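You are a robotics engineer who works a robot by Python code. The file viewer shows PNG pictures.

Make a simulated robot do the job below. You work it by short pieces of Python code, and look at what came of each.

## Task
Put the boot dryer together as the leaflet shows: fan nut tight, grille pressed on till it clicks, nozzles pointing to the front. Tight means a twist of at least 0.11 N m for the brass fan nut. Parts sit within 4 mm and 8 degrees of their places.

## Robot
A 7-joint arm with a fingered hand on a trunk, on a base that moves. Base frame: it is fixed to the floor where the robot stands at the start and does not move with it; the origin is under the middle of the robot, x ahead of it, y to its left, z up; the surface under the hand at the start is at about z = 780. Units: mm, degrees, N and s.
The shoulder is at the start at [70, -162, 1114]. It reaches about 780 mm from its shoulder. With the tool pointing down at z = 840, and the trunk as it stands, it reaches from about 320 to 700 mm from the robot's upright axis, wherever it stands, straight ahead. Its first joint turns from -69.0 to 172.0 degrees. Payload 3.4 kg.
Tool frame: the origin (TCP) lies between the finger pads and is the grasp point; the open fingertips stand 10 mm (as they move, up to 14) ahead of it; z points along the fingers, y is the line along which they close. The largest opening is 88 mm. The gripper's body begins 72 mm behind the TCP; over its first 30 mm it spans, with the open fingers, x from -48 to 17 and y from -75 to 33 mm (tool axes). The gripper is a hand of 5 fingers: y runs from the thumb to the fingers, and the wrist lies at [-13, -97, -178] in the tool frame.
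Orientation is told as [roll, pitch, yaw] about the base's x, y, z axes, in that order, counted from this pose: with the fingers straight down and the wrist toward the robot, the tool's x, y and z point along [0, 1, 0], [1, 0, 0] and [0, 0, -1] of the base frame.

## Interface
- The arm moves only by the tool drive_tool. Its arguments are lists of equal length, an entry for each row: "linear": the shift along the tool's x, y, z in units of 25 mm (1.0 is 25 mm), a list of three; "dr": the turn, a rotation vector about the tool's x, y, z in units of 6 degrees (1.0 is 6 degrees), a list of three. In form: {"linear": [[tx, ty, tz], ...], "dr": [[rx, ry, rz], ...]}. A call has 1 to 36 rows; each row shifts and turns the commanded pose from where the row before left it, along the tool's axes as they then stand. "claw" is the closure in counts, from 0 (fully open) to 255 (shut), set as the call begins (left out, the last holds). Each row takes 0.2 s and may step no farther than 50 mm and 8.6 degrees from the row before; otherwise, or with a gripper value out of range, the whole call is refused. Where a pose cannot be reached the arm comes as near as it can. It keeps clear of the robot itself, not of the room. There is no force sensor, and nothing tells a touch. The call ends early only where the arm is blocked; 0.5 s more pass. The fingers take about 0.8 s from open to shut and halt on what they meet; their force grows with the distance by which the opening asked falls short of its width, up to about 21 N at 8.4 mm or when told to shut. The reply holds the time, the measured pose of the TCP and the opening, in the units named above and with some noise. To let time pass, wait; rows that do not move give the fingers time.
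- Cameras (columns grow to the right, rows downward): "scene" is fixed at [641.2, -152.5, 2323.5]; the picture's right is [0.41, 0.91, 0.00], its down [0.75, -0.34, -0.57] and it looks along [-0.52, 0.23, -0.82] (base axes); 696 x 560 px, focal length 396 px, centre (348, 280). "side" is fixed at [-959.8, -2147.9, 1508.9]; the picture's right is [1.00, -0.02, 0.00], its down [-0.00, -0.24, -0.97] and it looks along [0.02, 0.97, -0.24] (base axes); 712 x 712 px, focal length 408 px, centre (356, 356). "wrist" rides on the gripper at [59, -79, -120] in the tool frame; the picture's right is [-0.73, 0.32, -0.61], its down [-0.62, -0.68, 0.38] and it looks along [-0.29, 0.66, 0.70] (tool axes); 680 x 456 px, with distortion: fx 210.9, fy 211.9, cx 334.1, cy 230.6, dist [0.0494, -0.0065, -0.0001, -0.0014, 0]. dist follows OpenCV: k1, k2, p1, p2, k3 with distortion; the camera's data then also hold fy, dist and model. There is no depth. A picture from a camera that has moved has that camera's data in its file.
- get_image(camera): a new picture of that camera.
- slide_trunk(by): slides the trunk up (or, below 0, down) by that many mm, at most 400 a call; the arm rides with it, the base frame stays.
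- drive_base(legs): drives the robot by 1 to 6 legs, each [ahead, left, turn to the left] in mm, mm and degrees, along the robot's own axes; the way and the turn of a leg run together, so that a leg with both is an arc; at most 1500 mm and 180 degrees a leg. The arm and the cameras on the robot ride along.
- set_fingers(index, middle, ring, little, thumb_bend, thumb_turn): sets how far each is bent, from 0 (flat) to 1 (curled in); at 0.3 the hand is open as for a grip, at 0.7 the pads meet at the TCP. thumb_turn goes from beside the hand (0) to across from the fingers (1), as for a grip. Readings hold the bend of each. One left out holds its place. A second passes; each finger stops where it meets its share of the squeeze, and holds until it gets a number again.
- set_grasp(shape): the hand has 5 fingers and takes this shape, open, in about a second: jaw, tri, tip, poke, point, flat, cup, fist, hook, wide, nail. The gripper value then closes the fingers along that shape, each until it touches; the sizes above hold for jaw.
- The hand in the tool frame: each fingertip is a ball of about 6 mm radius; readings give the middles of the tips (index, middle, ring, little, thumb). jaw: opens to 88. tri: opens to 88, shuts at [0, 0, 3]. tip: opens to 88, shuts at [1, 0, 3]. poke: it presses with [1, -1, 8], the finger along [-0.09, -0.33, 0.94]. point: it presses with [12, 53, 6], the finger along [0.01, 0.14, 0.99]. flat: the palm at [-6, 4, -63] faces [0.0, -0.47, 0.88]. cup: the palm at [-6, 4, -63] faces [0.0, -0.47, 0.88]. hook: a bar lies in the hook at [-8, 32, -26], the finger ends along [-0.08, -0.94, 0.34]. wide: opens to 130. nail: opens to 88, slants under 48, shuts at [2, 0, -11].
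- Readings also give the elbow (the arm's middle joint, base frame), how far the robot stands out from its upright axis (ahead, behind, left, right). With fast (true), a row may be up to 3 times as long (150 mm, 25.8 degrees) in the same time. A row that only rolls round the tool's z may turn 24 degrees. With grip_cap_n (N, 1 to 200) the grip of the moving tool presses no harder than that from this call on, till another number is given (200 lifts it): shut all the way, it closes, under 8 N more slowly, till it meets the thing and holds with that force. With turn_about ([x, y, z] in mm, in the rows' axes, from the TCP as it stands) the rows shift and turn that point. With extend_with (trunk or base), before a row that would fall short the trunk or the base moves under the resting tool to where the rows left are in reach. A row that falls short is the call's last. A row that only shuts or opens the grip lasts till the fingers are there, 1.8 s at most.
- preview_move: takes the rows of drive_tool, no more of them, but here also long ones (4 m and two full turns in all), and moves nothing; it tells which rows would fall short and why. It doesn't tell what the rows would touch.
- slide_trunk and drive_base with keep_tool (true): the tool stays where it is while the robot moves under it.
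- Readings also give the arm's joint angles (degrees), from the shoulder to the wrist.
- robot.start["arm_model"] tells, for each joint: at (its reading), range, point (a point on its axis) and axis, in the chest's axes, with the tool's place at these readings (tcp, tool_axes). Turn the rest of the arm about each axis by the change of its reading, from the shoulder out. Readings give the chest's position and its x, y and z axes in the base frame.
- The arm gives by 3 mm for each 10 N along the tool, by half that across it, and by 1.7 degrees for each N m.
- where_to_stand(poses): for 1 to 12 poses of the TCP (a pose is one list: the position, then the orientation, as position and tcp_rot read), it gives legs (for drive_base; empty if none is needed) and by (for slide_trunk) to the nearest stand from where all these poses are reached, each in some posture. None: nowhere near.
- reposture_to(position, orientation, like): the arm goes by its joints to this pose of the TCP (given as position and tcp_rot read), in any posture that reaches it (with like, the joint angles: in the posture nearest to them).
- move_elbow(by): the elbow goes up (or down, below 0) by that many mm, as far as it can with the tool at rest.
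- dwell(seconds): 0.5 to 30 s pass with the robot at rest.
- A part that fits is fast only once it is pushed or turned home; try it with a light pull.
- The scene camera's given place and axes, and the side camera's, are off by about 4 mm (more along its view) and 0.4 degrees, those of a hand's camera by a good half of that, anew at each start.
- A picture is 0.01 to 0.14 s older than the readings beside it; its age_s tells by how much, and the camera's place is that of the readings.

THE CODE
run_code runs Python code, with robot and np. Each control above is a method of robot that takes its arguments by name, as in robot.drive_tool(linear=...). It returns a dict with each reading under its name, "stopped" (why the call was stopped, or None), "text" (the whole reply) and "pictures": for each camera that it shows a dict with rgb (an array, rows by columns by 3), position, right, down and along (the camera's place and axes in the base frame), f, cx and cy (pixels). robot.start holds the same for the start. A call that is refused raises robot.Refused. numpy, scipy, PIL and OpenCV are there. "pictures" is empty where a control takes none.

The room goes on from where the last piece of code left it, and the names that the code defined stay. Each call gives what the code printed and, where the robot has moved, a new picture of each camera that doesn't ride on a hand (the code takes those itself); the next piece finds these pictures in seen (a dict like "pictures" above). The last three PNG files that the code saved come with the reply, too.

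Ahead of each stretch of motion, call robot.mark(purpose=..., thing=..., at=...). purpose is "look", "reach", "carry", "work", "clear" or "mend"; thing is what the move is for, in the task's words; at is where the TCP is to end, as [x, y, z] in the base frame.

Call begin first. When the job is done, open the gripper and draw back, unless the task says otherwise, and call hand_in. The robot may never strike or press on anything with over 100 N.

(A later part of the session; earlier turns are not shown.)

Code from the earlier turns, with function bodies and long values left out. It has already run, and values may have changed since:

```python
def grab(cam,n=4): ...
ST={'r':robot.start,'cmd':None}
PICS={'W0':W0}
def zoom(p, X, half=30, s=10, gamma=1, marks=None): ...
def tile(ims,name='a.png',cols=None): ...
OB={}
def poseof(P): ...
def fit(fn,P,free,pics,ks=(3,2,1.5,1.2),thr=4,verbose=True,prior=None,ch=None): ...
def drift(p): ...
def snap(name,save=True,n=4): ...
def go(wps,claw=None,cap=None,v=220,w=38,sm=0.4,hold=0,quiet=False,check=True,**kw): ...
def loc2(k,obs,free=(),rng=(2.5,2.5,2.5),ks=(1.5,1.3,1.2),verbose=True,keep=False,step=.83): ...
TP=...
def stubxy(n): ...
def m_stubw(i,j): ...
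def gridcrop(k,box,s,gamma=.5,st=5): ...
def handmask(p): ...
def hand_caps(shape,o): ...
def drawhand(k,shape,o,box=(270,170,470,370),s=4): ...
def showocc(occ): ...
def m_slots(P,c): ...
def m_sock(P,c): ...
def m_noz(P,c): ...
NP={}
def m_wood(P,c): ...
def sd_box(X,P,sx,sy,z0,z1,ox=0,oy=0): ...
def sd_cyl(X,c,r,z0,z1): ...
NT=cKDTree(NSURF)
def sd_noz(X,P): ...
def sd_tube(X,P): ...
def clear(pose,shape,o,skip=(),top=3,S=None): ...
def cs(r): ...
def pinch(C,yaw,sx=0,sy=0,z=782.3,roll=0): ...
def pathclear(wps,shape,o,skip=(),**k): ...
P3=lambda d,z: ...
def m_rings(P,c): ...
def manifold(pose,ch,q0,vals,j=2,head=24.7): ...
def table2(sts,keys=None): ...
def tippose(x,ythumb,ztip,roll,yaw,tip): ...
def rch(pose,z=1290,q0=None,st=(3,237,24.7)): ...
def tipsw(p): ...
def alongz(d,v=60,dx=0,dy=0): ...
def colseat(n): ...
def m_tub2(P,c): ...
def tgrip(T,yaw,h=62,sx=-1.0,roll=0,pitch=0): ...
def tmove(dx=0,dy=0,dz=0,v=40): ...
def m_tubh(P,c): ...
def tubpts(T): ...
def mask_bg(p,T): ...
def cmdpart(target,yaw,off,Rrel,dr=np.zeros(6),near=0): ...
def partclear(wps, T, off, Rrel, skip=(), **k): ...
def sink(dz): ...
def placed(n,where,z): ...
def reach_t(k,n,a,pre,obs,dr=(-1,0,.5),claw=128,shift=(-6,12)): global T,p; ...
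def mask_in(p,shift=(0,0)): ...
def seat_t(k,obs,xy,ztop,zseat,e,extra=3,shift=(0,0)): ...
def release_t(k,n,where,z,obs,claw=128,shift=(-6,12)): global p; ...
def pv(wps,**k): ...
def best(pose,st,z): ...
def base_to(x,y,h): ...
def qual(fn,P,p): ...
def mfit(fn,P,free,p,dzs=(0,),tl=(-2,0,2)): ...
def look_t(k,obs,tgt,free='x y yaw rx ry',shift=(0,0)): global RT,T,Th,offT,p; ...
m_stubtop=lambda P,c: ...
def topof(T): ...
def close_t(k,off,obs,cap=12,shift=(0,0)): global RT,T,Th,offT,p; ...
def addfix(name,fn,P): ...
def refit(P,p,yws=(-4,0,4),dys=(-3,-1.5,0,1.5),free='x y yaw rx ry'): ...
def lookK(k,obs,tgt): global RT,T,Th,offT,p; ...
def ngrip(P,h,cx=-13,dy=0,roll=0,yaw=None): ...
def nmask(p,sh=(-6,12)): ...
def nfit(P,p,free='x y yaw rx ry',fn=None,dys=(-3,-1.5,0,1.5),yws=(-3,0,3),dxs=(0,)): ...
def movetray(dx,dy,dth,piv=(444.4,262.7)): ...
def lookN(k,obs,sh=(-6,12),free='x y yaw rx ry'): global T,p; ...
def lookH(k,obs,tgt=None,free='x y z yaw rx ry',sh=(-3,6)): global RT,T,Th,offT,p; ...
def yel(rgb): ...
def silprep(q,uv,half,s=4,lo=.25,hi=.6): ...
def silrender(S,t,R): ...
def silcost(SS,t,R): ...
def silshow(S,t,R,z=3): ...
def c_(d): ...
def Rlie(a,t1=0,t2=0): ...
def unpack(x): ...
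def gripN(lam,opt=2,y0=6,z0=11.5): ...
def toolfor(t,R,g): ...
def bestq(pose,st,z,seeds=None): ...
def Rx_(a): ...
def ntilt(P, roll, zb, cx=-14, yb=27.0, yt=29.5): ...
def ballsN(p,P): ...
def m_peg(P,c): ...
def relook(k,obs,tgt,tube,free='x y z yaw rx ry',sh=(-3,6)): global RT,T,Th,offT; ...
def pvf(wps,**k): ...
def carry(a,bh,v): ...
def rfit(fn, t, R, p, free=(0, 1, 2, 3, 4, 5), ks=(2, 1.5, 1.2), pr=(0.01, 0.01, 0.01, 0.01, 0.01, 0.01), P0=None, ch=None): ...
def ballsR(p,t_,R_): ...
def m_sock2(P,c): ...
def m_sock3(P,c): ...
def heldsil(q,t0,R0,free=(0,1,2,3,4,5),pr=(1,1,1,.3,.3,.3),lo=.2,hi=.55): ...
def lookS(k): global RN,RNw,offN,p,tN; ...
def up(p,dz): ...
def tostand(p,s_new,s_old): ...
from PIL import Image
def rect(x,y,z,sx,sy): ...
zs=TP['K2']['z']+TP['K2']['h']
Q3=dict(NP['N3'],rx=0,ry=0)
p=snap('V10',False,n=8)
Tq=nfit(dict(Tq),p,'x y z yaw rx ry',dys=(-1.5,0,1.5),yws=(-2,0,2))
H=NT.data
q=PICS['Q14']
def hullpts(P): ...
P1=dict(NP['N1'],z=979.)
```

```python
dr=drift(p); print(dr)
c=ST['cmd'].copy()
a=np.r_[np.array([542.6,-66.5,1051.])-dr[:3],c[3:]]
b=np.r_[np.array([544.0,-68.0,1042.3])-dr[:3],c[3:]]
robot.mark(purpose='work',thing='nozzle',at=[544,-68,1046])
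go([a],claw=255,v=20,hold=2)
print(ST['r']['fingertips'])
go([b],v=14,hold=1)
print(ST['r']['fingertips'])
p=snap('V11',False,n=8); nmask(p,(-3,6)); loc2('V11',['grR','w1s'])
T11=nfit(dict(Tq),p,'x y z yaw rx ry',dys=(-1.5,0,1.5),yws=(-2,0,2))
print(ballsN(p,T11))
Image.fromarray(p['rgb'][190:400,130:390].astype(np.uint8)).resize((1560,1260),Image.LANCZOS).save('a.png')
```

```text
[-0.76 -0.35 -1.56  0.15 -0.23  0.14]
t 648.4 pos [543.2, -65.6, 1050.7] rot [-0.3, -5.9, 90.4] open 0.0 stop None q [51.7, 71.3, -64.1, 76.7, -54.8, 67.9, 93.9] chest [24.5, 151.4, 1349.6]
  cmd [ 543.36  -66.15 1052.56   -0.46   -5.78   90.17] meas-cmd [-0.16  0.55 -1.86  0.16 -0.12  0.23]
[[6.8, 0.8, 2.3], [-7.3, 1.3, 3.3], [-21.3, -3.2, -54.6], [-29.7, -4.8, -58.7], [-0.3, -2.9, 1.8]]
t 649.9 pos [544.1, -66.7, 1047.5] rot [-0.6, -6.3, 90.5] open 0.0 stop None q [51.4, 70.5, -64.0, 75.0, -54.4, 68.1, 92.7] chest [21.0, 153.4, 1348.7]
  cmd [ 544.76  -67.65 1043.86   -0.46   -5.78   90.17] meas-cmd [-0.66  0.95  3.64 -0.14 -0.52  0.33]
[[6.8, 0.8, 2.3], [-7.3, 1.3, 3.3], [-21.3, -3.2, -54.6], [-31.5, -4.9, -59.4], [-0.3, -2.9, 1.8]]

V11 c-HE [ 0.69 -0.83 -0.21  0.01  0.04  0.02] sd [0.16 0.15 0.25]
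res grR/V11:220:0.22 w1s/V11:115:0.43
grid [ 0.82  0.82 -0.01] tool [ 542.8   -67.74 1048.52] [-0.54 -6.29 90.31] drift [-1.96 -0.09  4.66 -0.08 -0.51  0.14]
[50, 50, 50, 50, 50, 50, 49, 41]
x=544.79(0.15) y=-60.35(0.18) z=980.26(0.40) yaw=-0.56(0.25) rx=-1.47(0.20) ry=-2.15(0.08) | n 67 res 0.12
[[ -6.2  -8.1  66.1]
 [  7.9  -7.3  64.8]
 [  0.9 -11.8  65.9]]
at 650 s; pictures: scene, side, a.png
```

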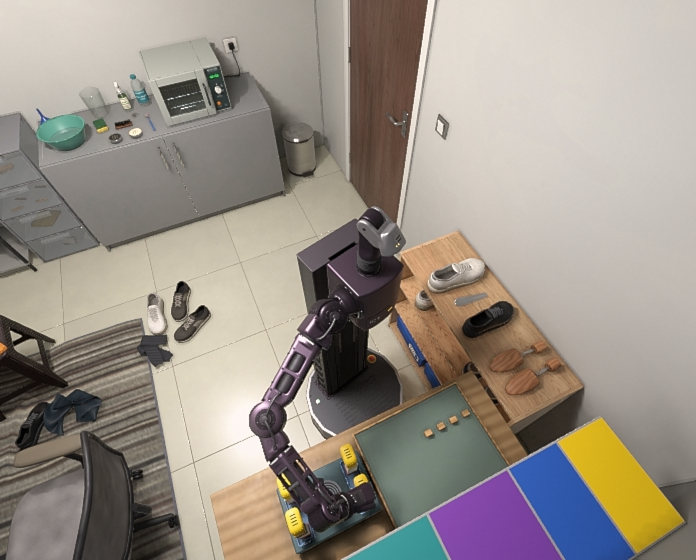

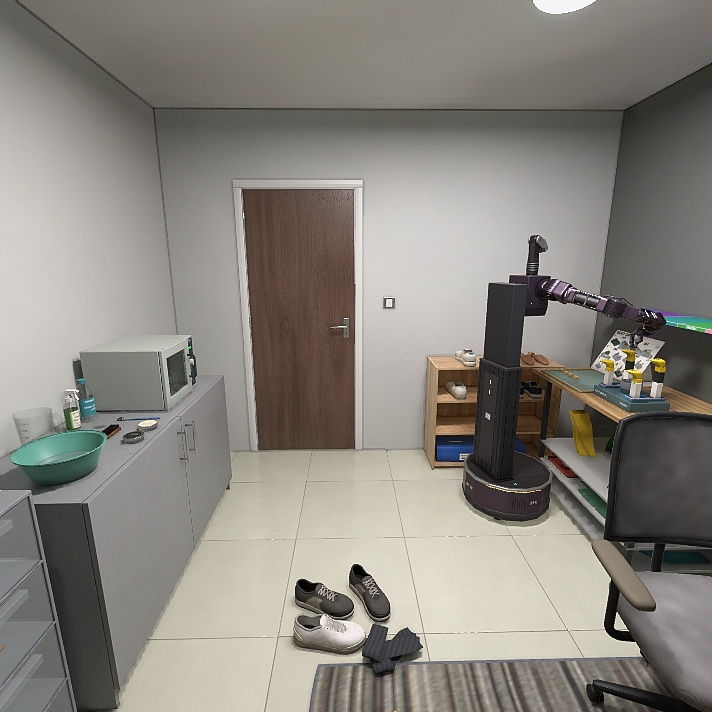

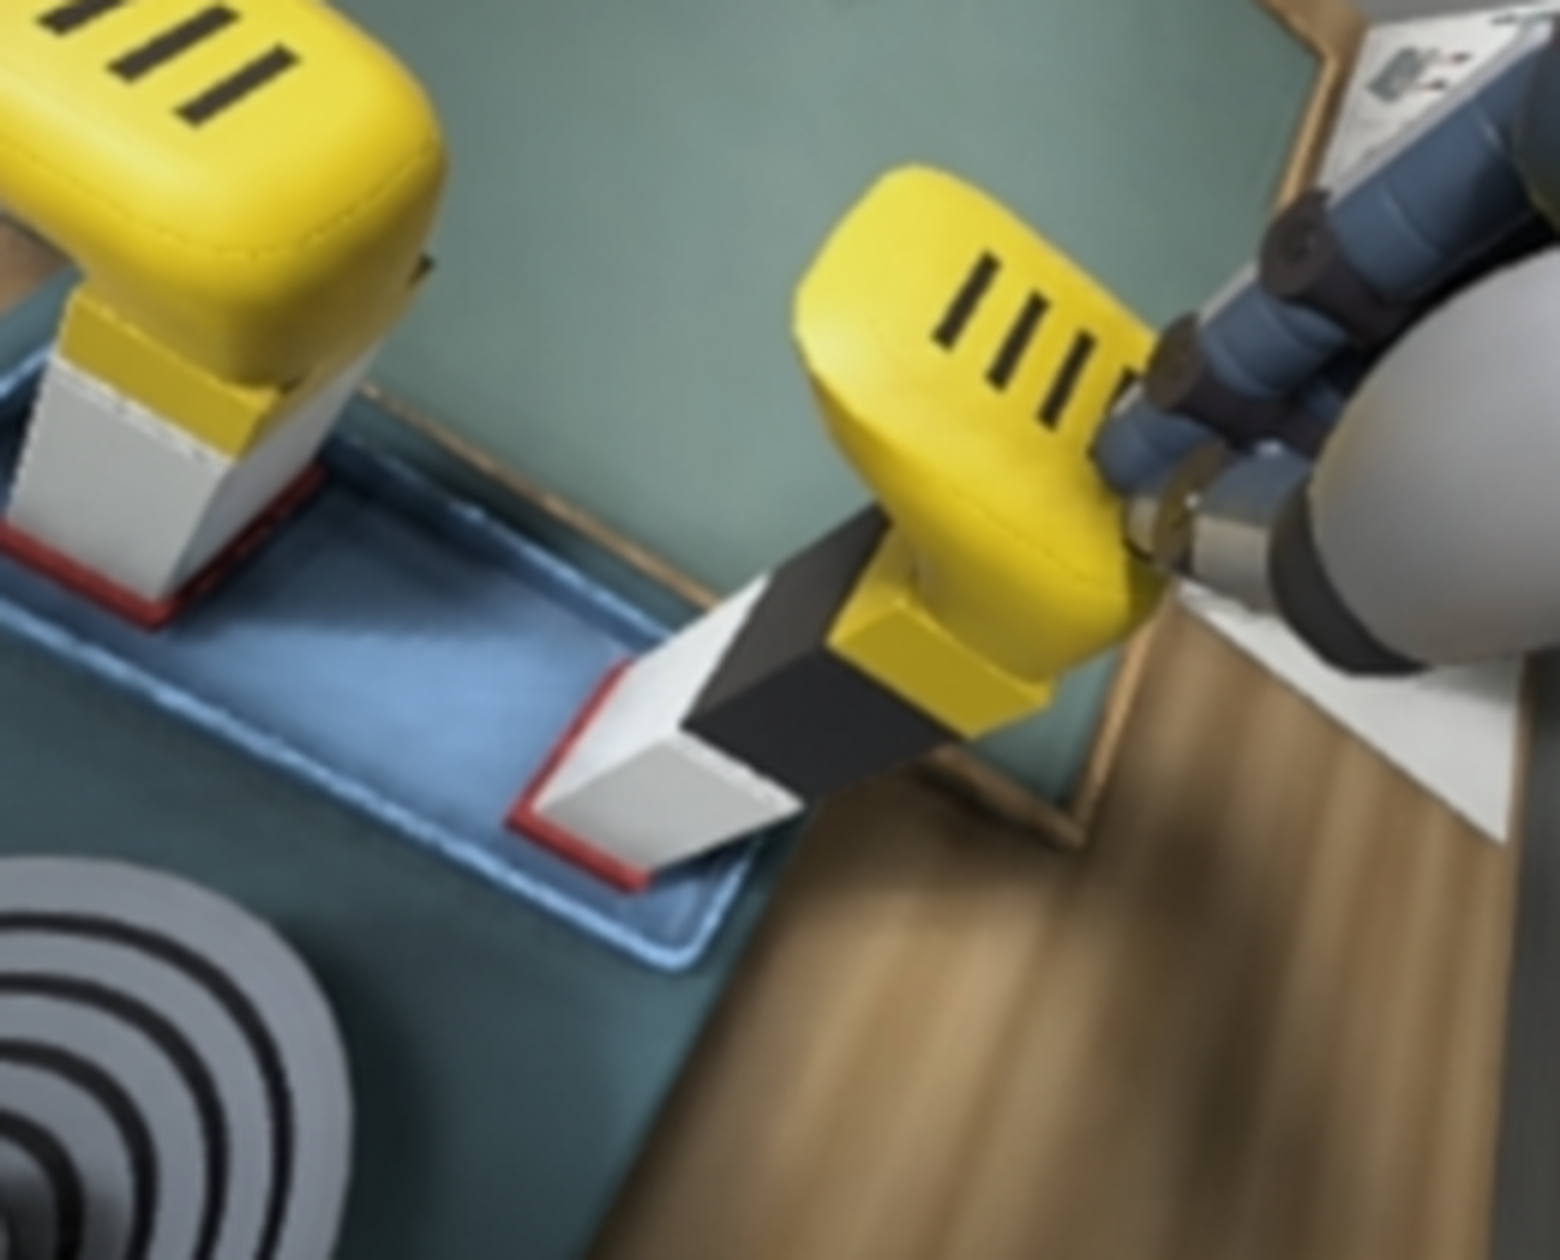

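```python
c=ST['cmd'].copy(); c[0]+=2.3; c[1]-=0.9; c[2]+=0.5
go([c],v=10,hold=1)
p=snap('V12',False,n=8); nmask(p,(-3,6)); loc2('V12',['grR','w1s'])
T12=nfit(dict(T11),p,'x y z yaw rx ry',dys=(-1.5,0,1.5),yws=(-2,0,2))
print(ballsN(p,T12))
for k in ['V11','V12']:
    q=PICS[k]
    for nm,P,fn in [('K2',OB['k2s']['m'],m_tubh),('W4',OB['w4s']['m'],OB['w4s']['fn'])]:
        print(k,nm,end=' '); fit(fn,dict(P),'x y yaw rx ry',[q],ks=(2,1.5,1.2))
tile([zoom(PICS[k],np.array([540,-72,975]),half=40,s=11,gamma=0.5) for k in ['V11','V12']])
```

```text
t 651.0 pos [545.5, -67.3, 1047.5] rot [-0.5, -6.2, 90.5] open 0.0 stop None q [51.6, 70.3, -64.0, 74.6, -54.5, 68.5, 92.7] chest [21.3, 153.3, 1348.6]
  cmd [ 547.06  -68.55 1044.36   -0.46   -5.78   90.17] meas-cmd [-1.56  1.25  3.14 -0.04 -0.42  0.33]

V12 c-HE [ 1.2  -0.97 -0.69  0.02  0.05  0.02] sd [0.16 0.15 0.25]
res grR/V12:222:0.22 w1s/V12:122:0.51
grid [ 1.65  0.82 -0.01] tool [ 544.41  -68.19 1048.61] [-0.47 -6.22 90.29] drift [-2.65  0.36  4.25 -0.01 -0.44  0.12]
[40, 40, 40, 40, 40, 40, 40, 40]
x=545.91(0.20) y=-61.02(0.27) z=981.04(0.62) yaw=-1.06(0.35) rx=-1.47(0.33) ry=-4.08(0.10) | n 58 res 0.14
[[ -3.5  -7.9  65.6]
 [ 10.5  -6.9  63.8]
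 [  3.7 -11.5  65.1]]
V11 K2 x=545.10(0.09) y=-58.78(0.09) yaw=0.19(0.21) rx=1.96(0.13) ry=-1.07(0.18) | n 109 res 0.17
V11 W4 x=544.69(0.10) y=-60.06(0.11) yaw=1.40(0.20) rx=0.35(0.21) ry=-0.19(0.15) | n 108 res 0.16
V12 K2 x=545.85(0.09) y=-59.01(0.09) yaw=0.15(0.22) rx=1.80(0.12) ry=-0.67(0.17) | n 104 res 0.17
V12 W4 x=544.76(0.08) y=-60.14(0.08) yaw=1.42(0.16) rx=-0.12(0.15) ry=0.52(0.11) | n 108 res 0.13
at 651 s; pictures: scene, side, a.png
```

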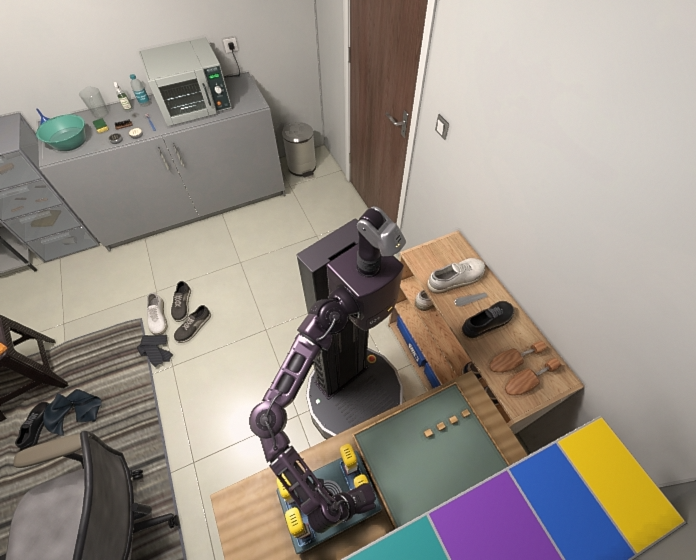

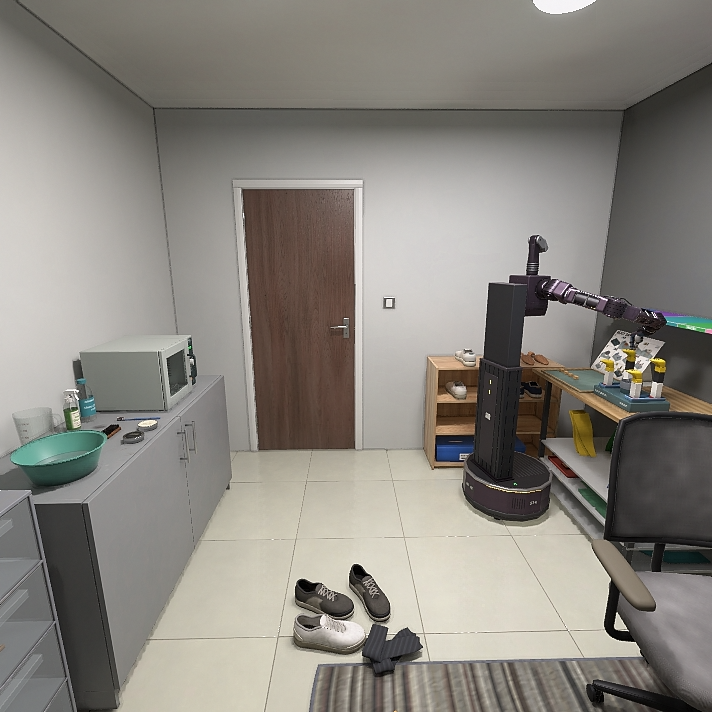

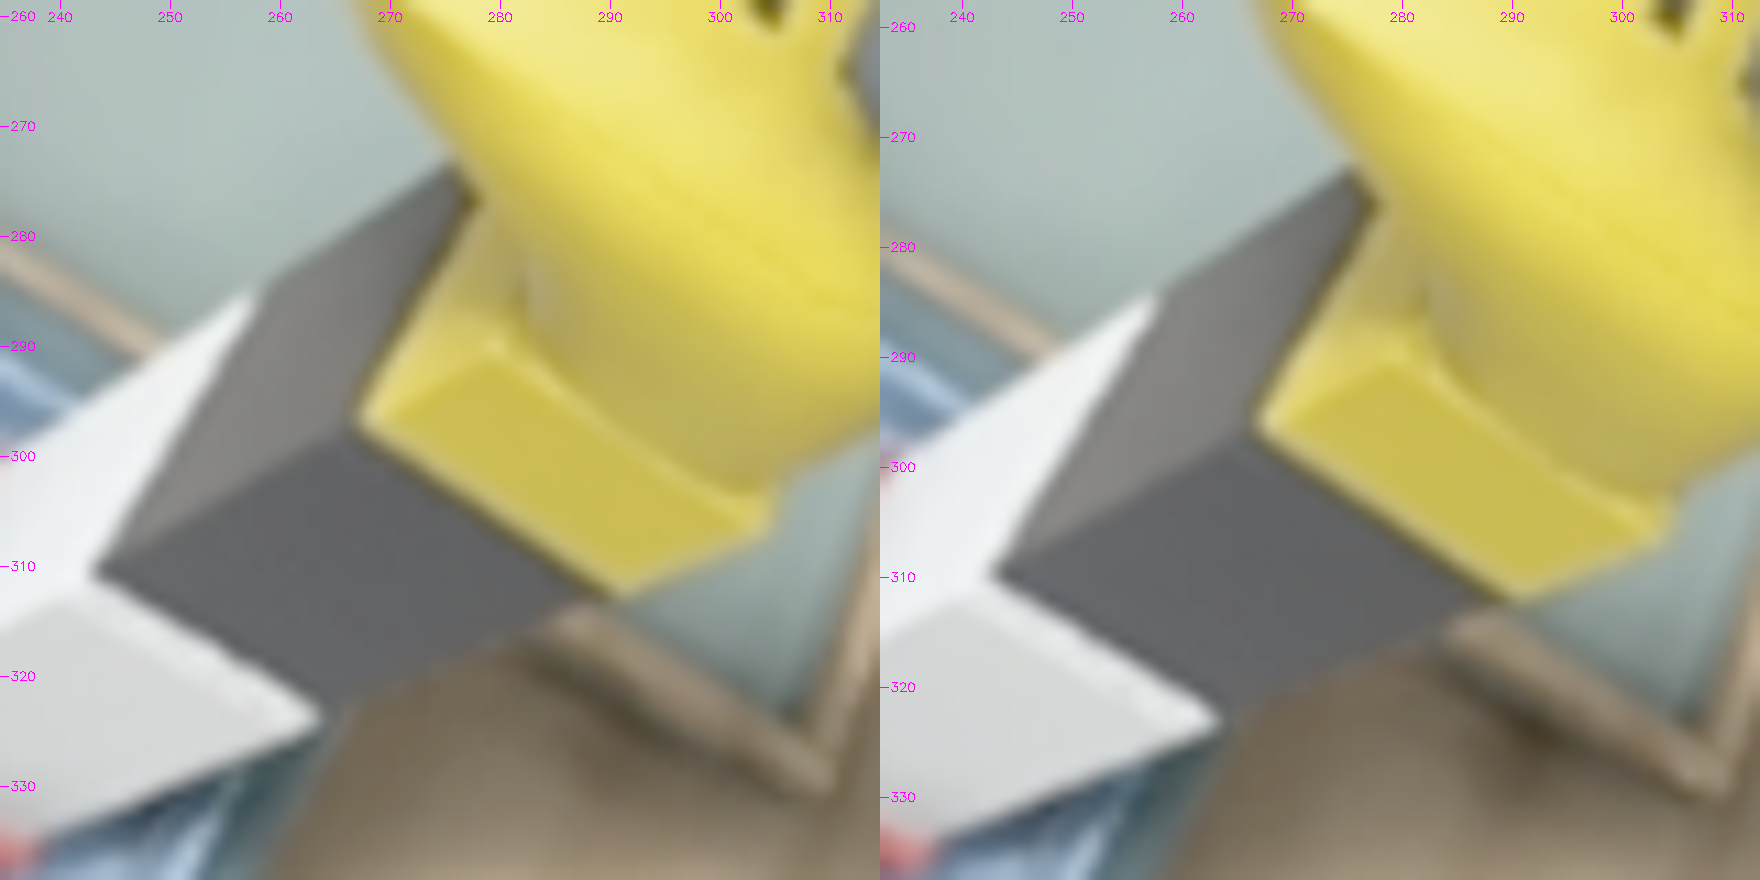

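```python
for ry in (-2,-1,0):
  for x in (545.5,546.2):
    fit(m_noz,dict(T11,x=x,ry=ry,z=979.6,y=-60.2),'x y z yaw rx ry',[PICS['V12']],ks=(2,1.5,1.2))
print()
for k in ['V10','V11','V12']:
    fit(m_noz,dict(T11,x=545.9 if k=='V12' else 544.7,ry=-1.5,z=979.6,y=-60),'x y yaw rx ry',[PICS[k]],ks=(2,1.5,1.2))
```

```text
x=545.89(0.18) y=-60.70(0.22) z=980.46(0.51) yaw=-0.72(0.31) rx=-1.21(0.25) ry=-1.74(0.09) | n 69 res 0.14
x=545.88(0.17) y=-60.71(0.21) z=980.47(0.48) yaw=-0.69(0.30) rx=-1.21(0.24) ry=-1.73(0.09) | n 68 res 0.14
x=545.89(0.18) y=-60.70(0.22) z=980.47(0.49) yaw=-0.72(0.30) rx=-1.20(0.25) ry=-1.74(0.09) | n 69 res 0.14
x=545.89(0.18) y=-60.70(0.22) z=980.45(0.50) yaw=-0.73(0.31) rx=-1.20(0.25) ry=-1.74(0.09) | n 69 res 0.14
x=545.74(0.19) y=-60.39(0.22) z=980.00(0.46) yaw=0.19(0.32) rx=-0.59(0.25) ry=0.91(0.11) | n 98 res 0.19
x=545.74(0.20) y=-60.39(0.23) z=980.02(0.48) yaw=0.19(0.33) rx=-0.58(0.25) ry=0.92(0.12) | n 98 res 0.20

x=544.55(0.05) y=-59.62(0.04) yaw=-0.53(0.14) rx=-1.87(0.08) ry=-1.95(0.05) | n 64 res 0.07
x=544.99(0.08) y=-60.08(0.07) yaw=-0.61(0.27) rx=-1.70(0.16) ry=-2.15(0.08) | n 66 res 0.13
x=546.13(0.09) y=-60.35(0.08) yaw=-0.74(0.30) rx=-1.53(0.19) ry=-1.72(0.09) | n 69 res 0.14
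at 651 s; pictures: none, as the robot has not moved
```

```python
for k in ['V7','V9','V10','V11','V12']:
    for ry in (0.3,-2):
        print(k,ry,end=' '); fit(m_noz,dict(T11,x=545.7 if k=='V12' else 544.4,ry=ry,rx=ry if ry<0 else -0.3,z=979.3,y=-59.8,yaw=0.3),'x y z yaw rx ry',[PICS[k]],ks=(2,1.5,1.2))
Pa=fit(m_noz,dict(T11,x=544.4,ry=0.3,rx=-0.3,z=979.3,y=-59.8,yaw=0.3),'x y z yaw rx ry',[PICS['V10']],ks=(2,1.5,1.2))
def slotpts(P):
    t,R=poseof(P); L=[]
    for i in range(4):
        x=P['s0']+i*P['sp']
        L.append(rect(x,0,P['H'],P['sw'],P['sl'])[::3])
    return (R@np.vstack(L).T).T+t
tile([zoom(PICS['V10'],np.array([520,-60,1038]),half=28,s=16,marks=slotpts(P)) for P in (Pa,Tq)])
```

```text
V7 0.3 x=543.62(0.19) y=-60.01(0.20) z=980.73(0.39) yaw=0.23(0.29) rx=-0.40(0.22) ry=0.26(0.09) | n 65 res 0.16
V7 -2 x=544.30(0.15) y=-59.67(0.15) z=979.70(0.33) yaw=-0.90(0.21) rx=-1.71(0.18) ry=-2.08(0.06) | n 50 res 0.10
V9 0.3 x=543.83(0.21) y=-60.18(0.25) z=980.93(0.47) yaw=0.14(0.32) rx=-0.29(0.24) ry=0.48(0.09) | n 46 res 0.14
V9 -2 x=544.57(0.15) y=-59.86(0.17) z=979.80(0.35) yaw=-0.81(0.22) rx=-2.08(0.17) ry=-1.87(0.06) | n 34 res 0.09
V10 0.3 x=544.16(0.26) y=-59.67(0.23) z=980.04(0.56) yaw=0.19(0.35) rx=-0.75(0.25) ry=0.59(0.14) | n 97 res 0.20
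V10 -2 x=544.61(0.11) y=-59.56(0.10) z=979.42(0.27) yaw=-0.54(0.15) rx=-1.93(0.12) ry=-1.94(0.05) | n 65 res 0.08
V11 0.3 x=544.57(0.16) y=-60.17(0.18) z=980.12(0.38) yaw=0.37(0.26) rx=-0.69(0.20) ry=0.48(0.09) | n 99 res 0.16
V11 -2 x=544.78(0.16) y=-60.36(0.19) z=980.27(0.44) yaw=-0.56(0.27) rx=-1.46(0.22) ry=-2.15(0.08) | n 67 res 0.13
V12 0.3 x=545.74(0.20) y=-60.39(0.23) z=980.02(0.48) yaw=0.19(0.33) rx=-0.58(0.25) ry=0.91(0.12) | n 98 res 0.20
V12 -2 x=545.88(0.18) y=-60.71(0.22) z=980.45(0.50) yaw=-0.66(0.31) rx=-1.29(0.26) ry=-1.73(0.09) | n 69 res 0.14
x=544.16(0.26) y=-59.67(0.23) z=980.04(0.56) yaw=0.19(0.35) rx=-0.75(0.25) ry=0.59(0.14) | n 97 res 0.20
at 651 s; pictures: a.png
```

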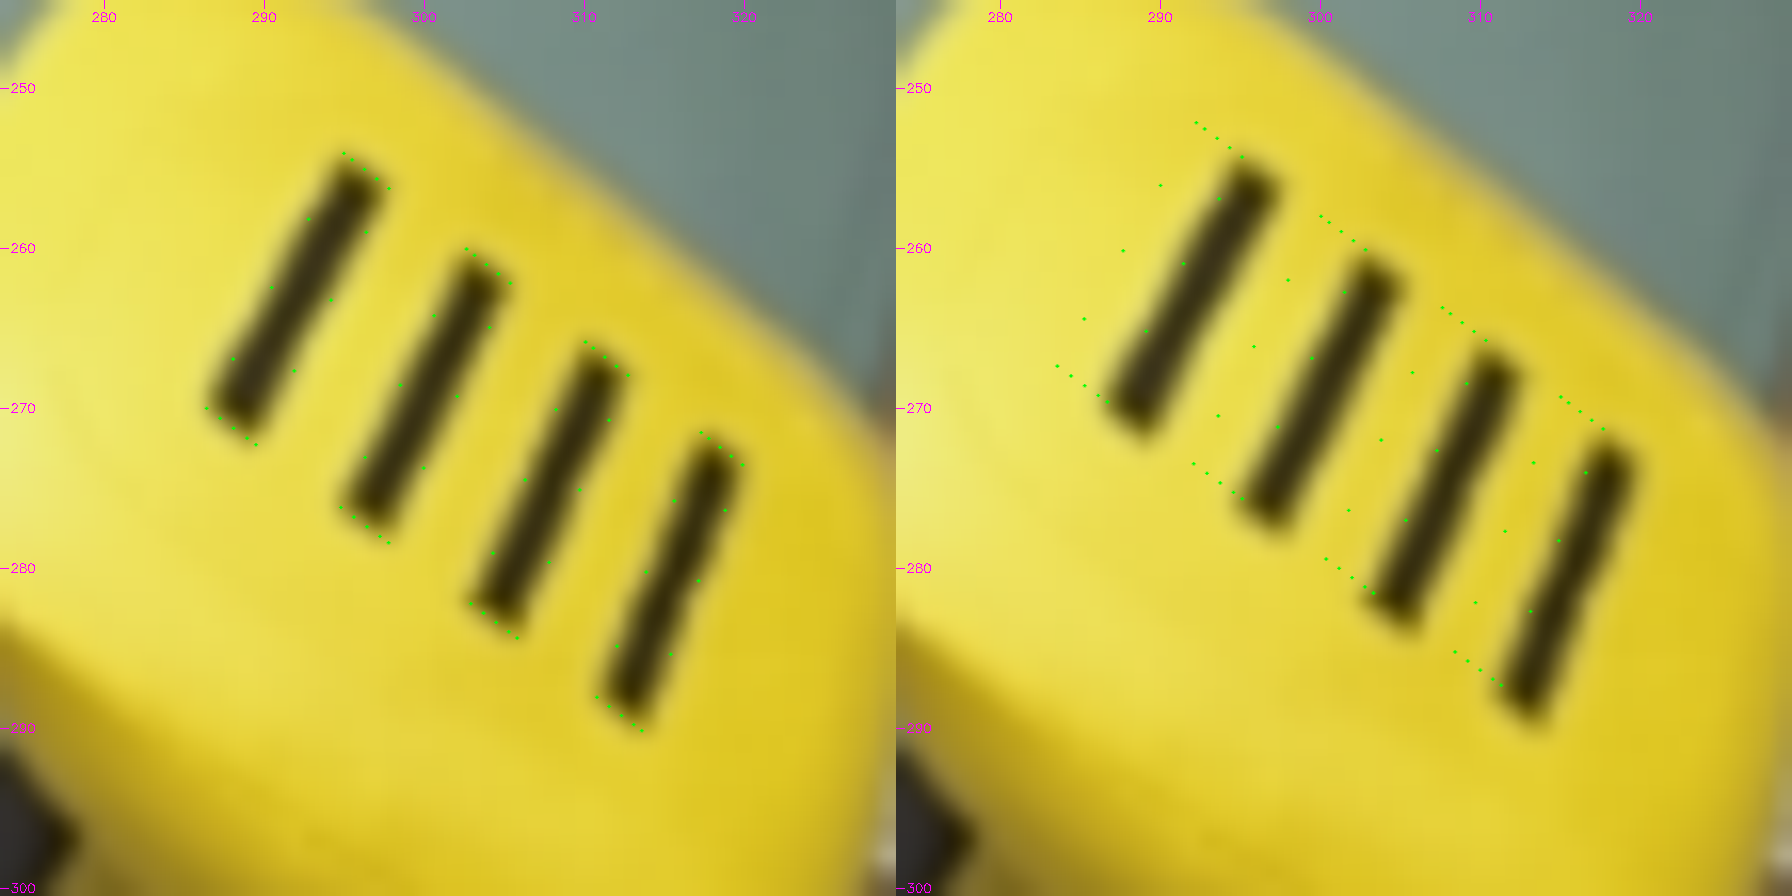

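```python
c=ST['cmd'].copy()
a=c.copy(); a[0]-=2.3; a[1]+=0.9; a[2]+=3
b=a.copy(); b[2]+=22
robot.mark(purpose='clear',thing='nozzle',at=[float(v) for v in b[:3]])
go([a,b],v=50)
p=snap('V13',False,n=8); nmask(p,(-3,6)); loc2('V13',['grR','w1s'])
Pa=fit(m_noz,dict(Pa,x=544.5),'x y z yaw rx ry',[p],ks=(2,1.5,1.2))
fit(m_noz,dict(Q3,z=925),'x y z yaw rx ry',[p],ks=(2,1.5,1.2))
for nm,P,fn in [('K2',OB['k2s']['m'],m_tubh),('W4',OB['w4s']['m'],OB['w4s']['fn'])]:
    print(nm,end=' '); fit(fn,dict(P),'x y yaw rx ry',[p],ks=(2,1.5,1.2))
NP['N4']=dict(Pa)
c=ST['cmd'].copy()
wpe=[np.r_[c[0]-25,c[1]+25,c[2]+35,c[3:]],np.r_[390,130,1120,0,-8,80]]
print(pvf(wpe)); pathclear(wpe,'tri',88)
Image.fromarray(p['rgb'][190:400,130:390].astype(np.uint8)).resize((1560,1260),Image.LANCZOS).save('a.png')
```

```text
t 652.5 pos [545.8, -67.6, 1068.1] rot [-0.4, -6.0, 90.3] open 0.0 stop None q [53.4, 71.9, -63.4, 77.4, -55.2, 69.7, 95.7] chest [23.4, 151.8, 1348.8]
  cmd [ 544.76  -67.65 1069.36   -0.46   -5.78   90.17] meas-cmd [ 1.04  0.05 -1.26  0.06 -0.22  0.13]

V13 c-HE [ 0.5  -0.55 -0.44  0.01  0.04 -0.  ] sd [0.18 0.17 0.25]
res grR/V13:238:0.18 w1s/V13:125:0.55
grid [ 0.82  0.82 -0.84] tool [ 544.46  -68.17 1068.13] [-0.39 -6.01 90.25] drift [-0.3  -0.52 -1.23  0.06 -0.22  0.08]
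x=544.14(0.35) y=-59.69(0.45) z=980.72(1.13) yaw=1.90(0.52) rx=-0.09(0.47) ry=0.70(0.17) | n 58 res 0.19
x=440.32(0.12) y=-59.10(0.19) z=925.11(0.48) yaw=-0.87(0.27) rx=0.09(0.21) ry=-0.15(0.15) | n 110 res 0.18
K2 x=545.14(0.05) y=-59.02(0.05) yaw=0.20(0.13) rx=0.03(0.06) ry=-0.19(0.13) | n 82 res 0.09
W4 x=544.71(0.11) y=-60.30(0.11) yaw=1.50(0.22) rx=-1.05(0.14) ry=0.45(0.16) | n 115 res 0.18
9 rows every row is in reach
  N4 39.4 hand@[ 6. 50.  3.] pose [ 543.  -66. 1072.   -0.   -6.   90.]
  N3 167.4 hand@[  0. -50.   2.] pose [ 396.  122. 1119.   -0.   -8.   80.]
at 653 s; pictures: scene, side, a.png
```

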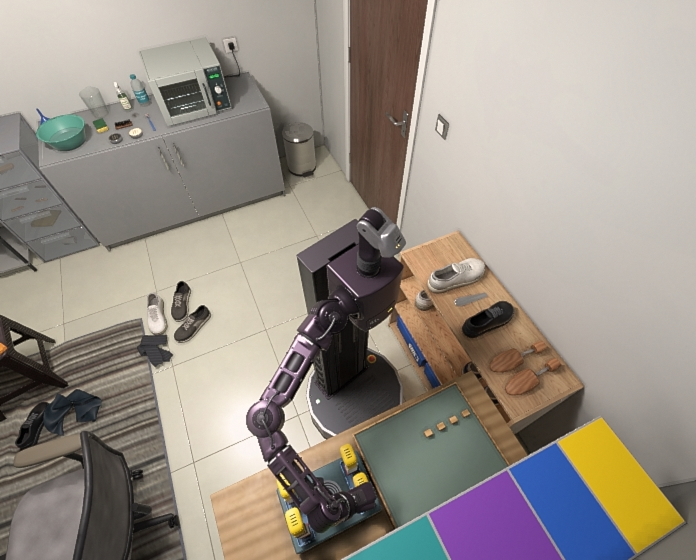

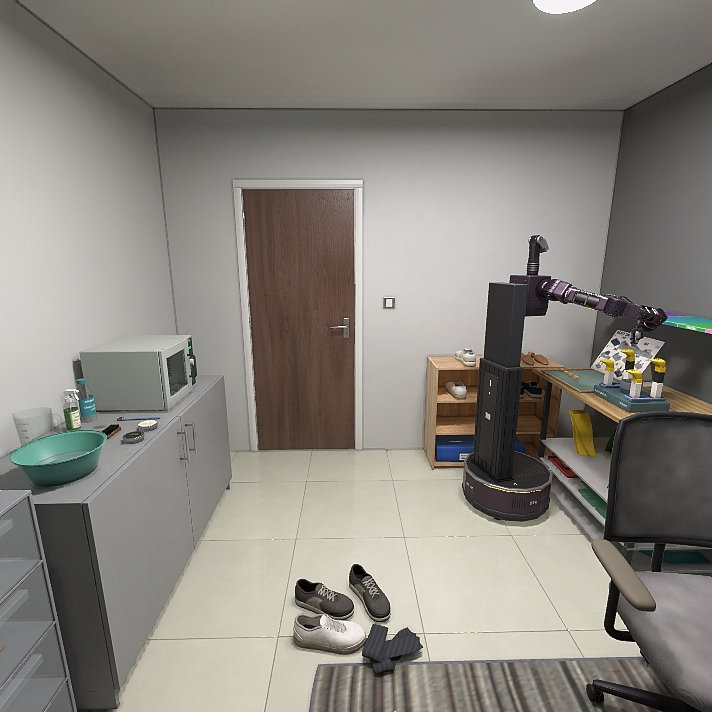

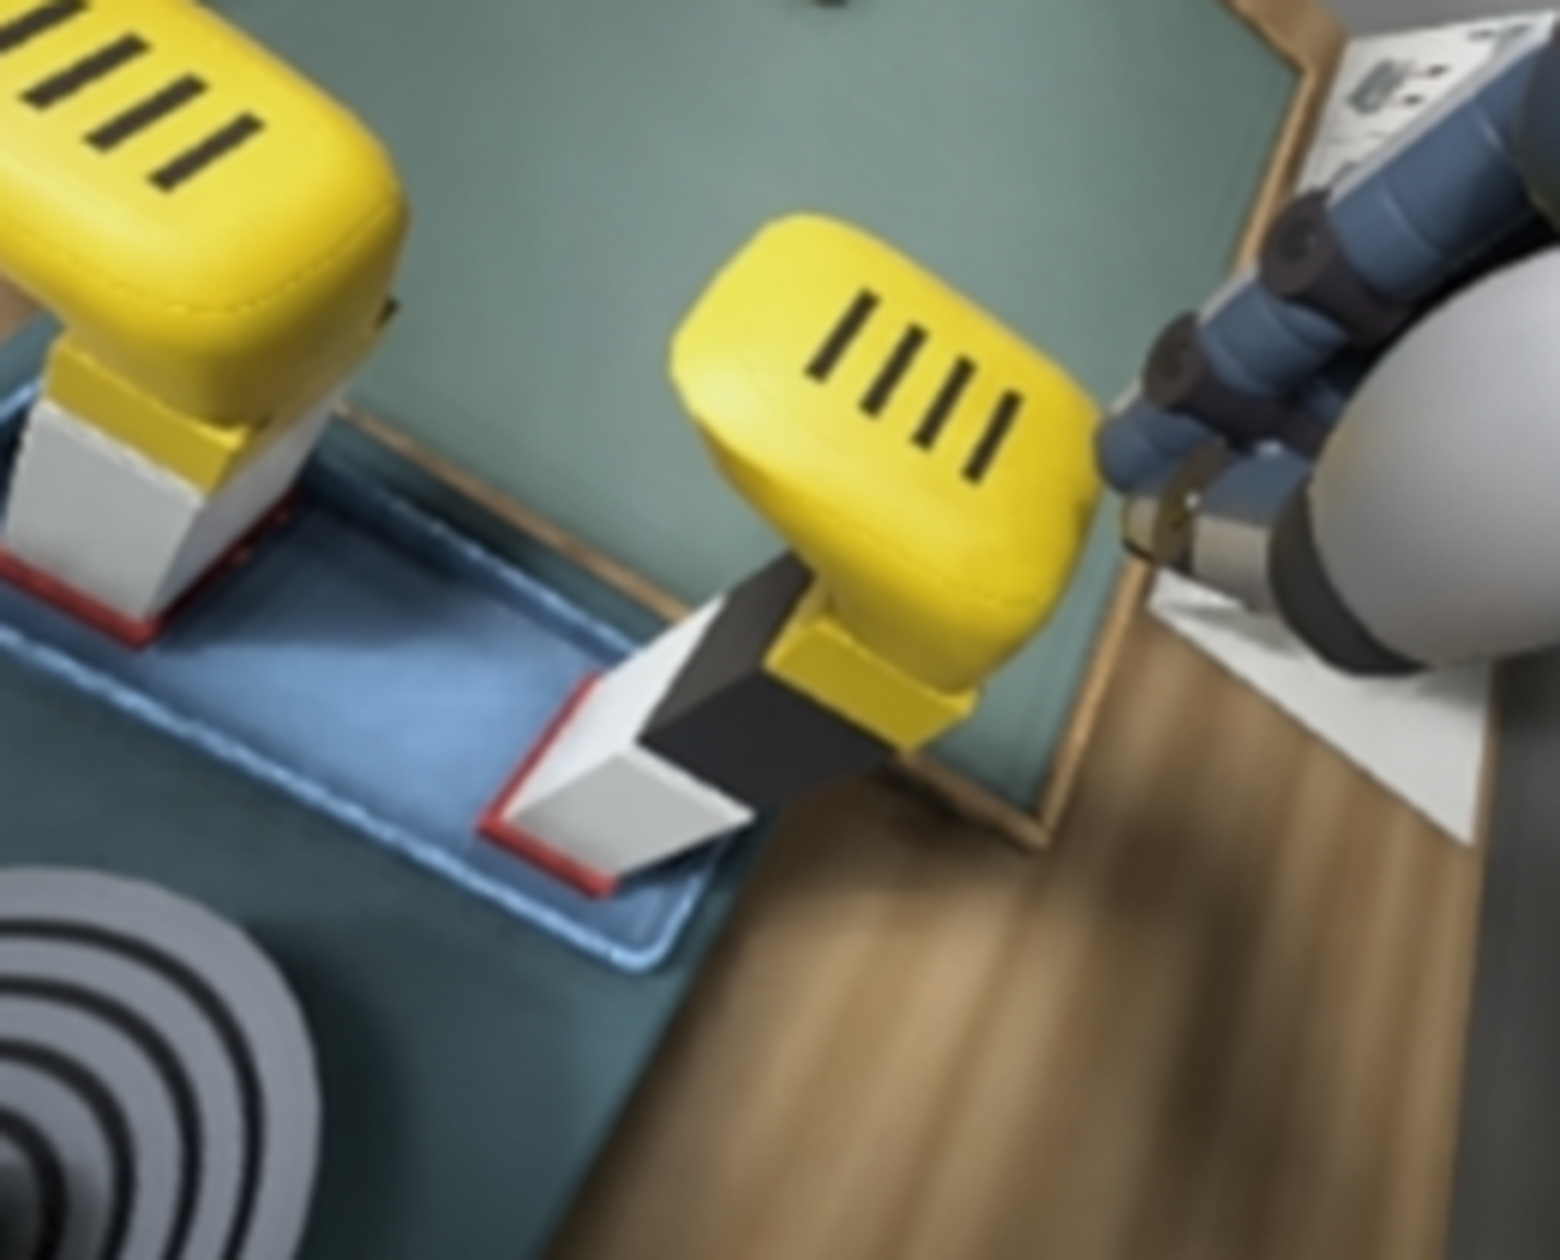

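```python
robot.mark(purpose='clear',thing='boot dryer',at=[390,130,1120])
go(wpe,claw=0,v=180)
sc=grab('scene',8); sd=grab('side',8)
def arr(x): return (x['rgb'] if isinstance(x,dict) else x).astype(np.uint8)
A=Image.fromarray(arr(sc)[420:560,255:405]).resize((900,840),Image.LANCZOS)
B=Image.fromarray(arr(sd)[320:425,570:682]).resize((896,840),Image.LANCZOS)
C=Image.new('RGB',(1796,840)); C.paste(A,(0,0)); C.paste(B,(900,0)); C.save('a.png')
Image.fromarray(robot.get_image(camera='wrist')['pictures']['wrist']['rgb']).resize((1360,912),Image.LANCZOS).save('b.png')
```

```text
t 655.7 pos [390.8, 130.8, 1118.4] rot [-0.1, -8.1, 80.0] open 88.1 stop None q [22.4, 62.1, -27.6, 138.8, -103.5, 62.7, 171.9] chest [23.7, 151.8, 1348.2]
  cmd [ 390.  130. 1120.    0.   -8.   80.] meas-cmd [ 0.8  0.8 -1.6 -0.1 -0.1  0. ]
at 656 s; pictures: scene, side, a.png, b.png
```

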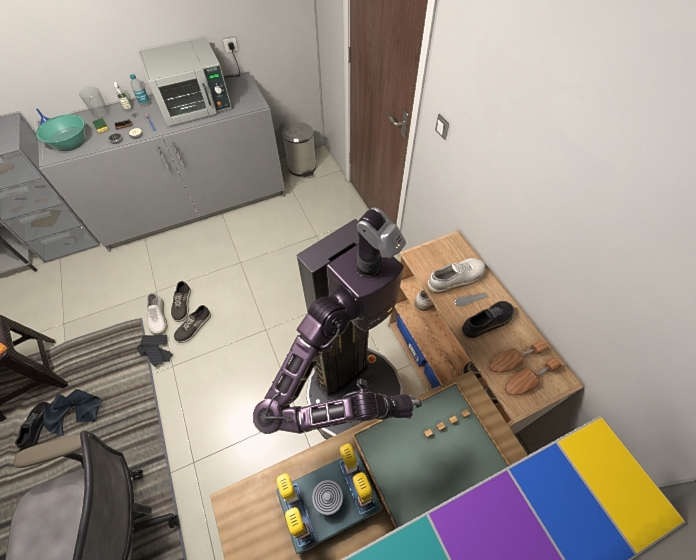

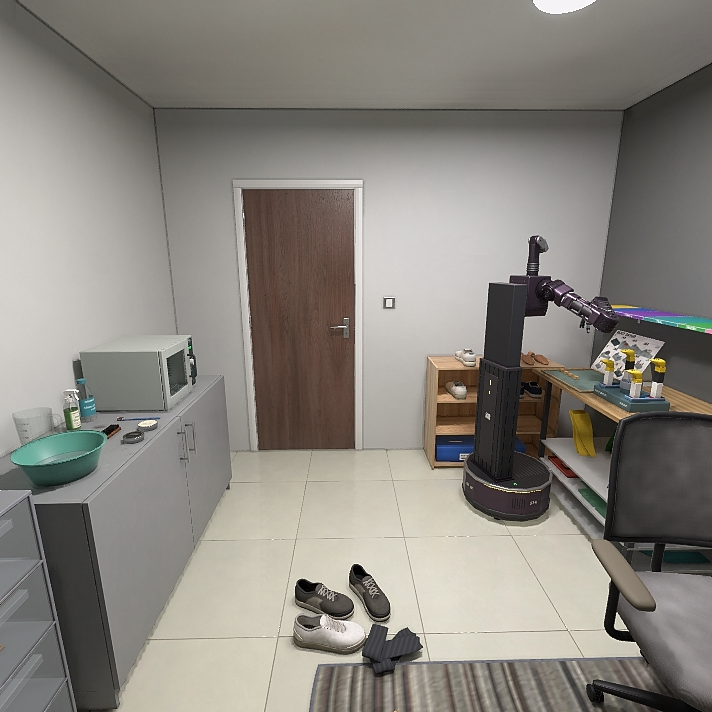

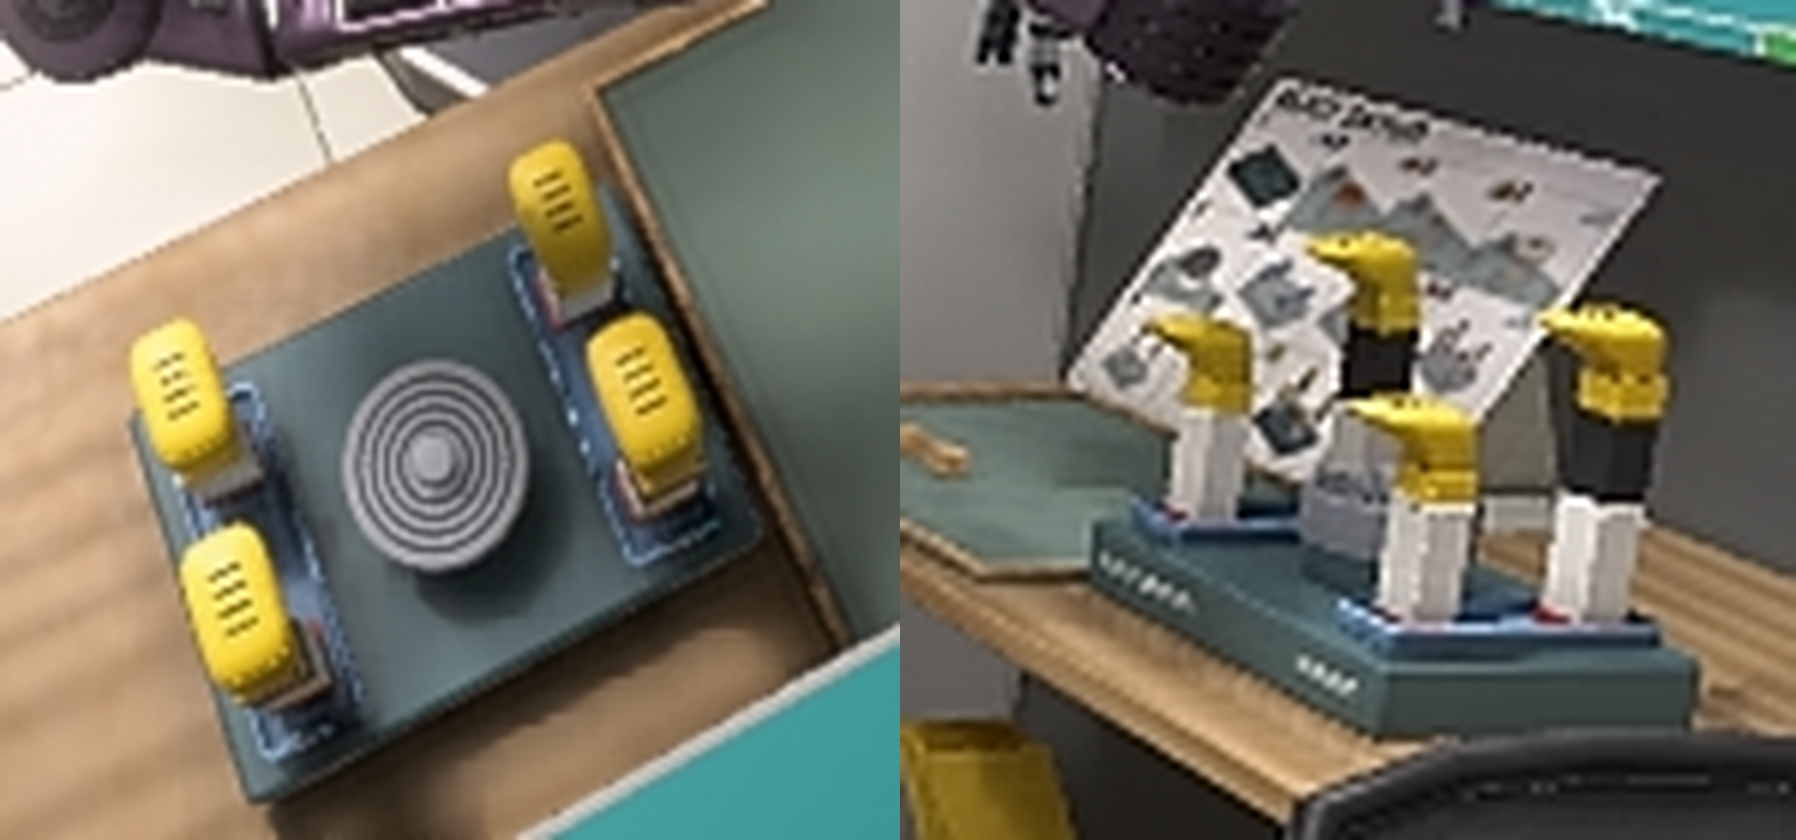

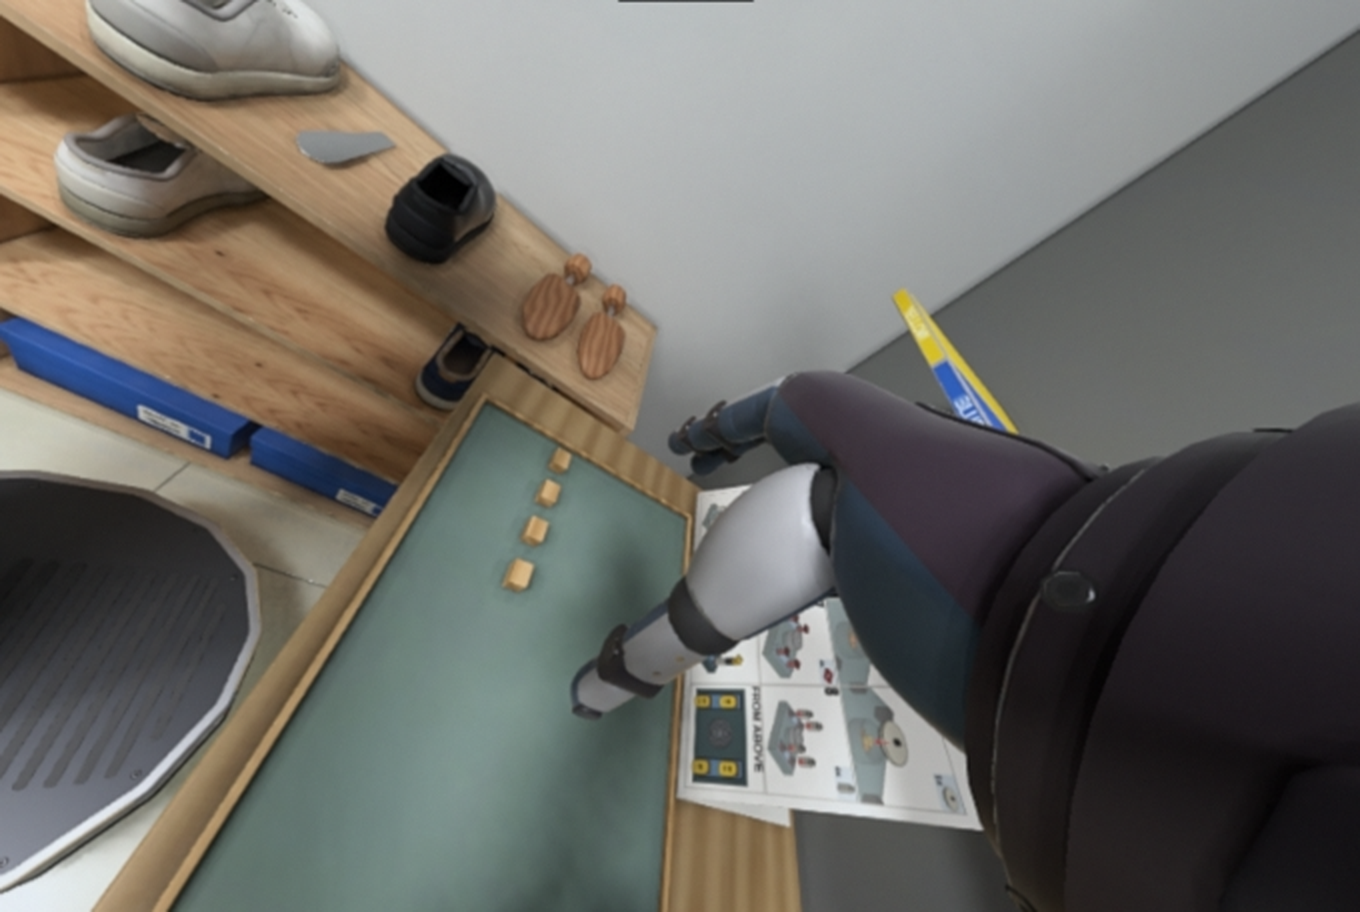

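Request:
hand_in()

```text
Handed in.
```

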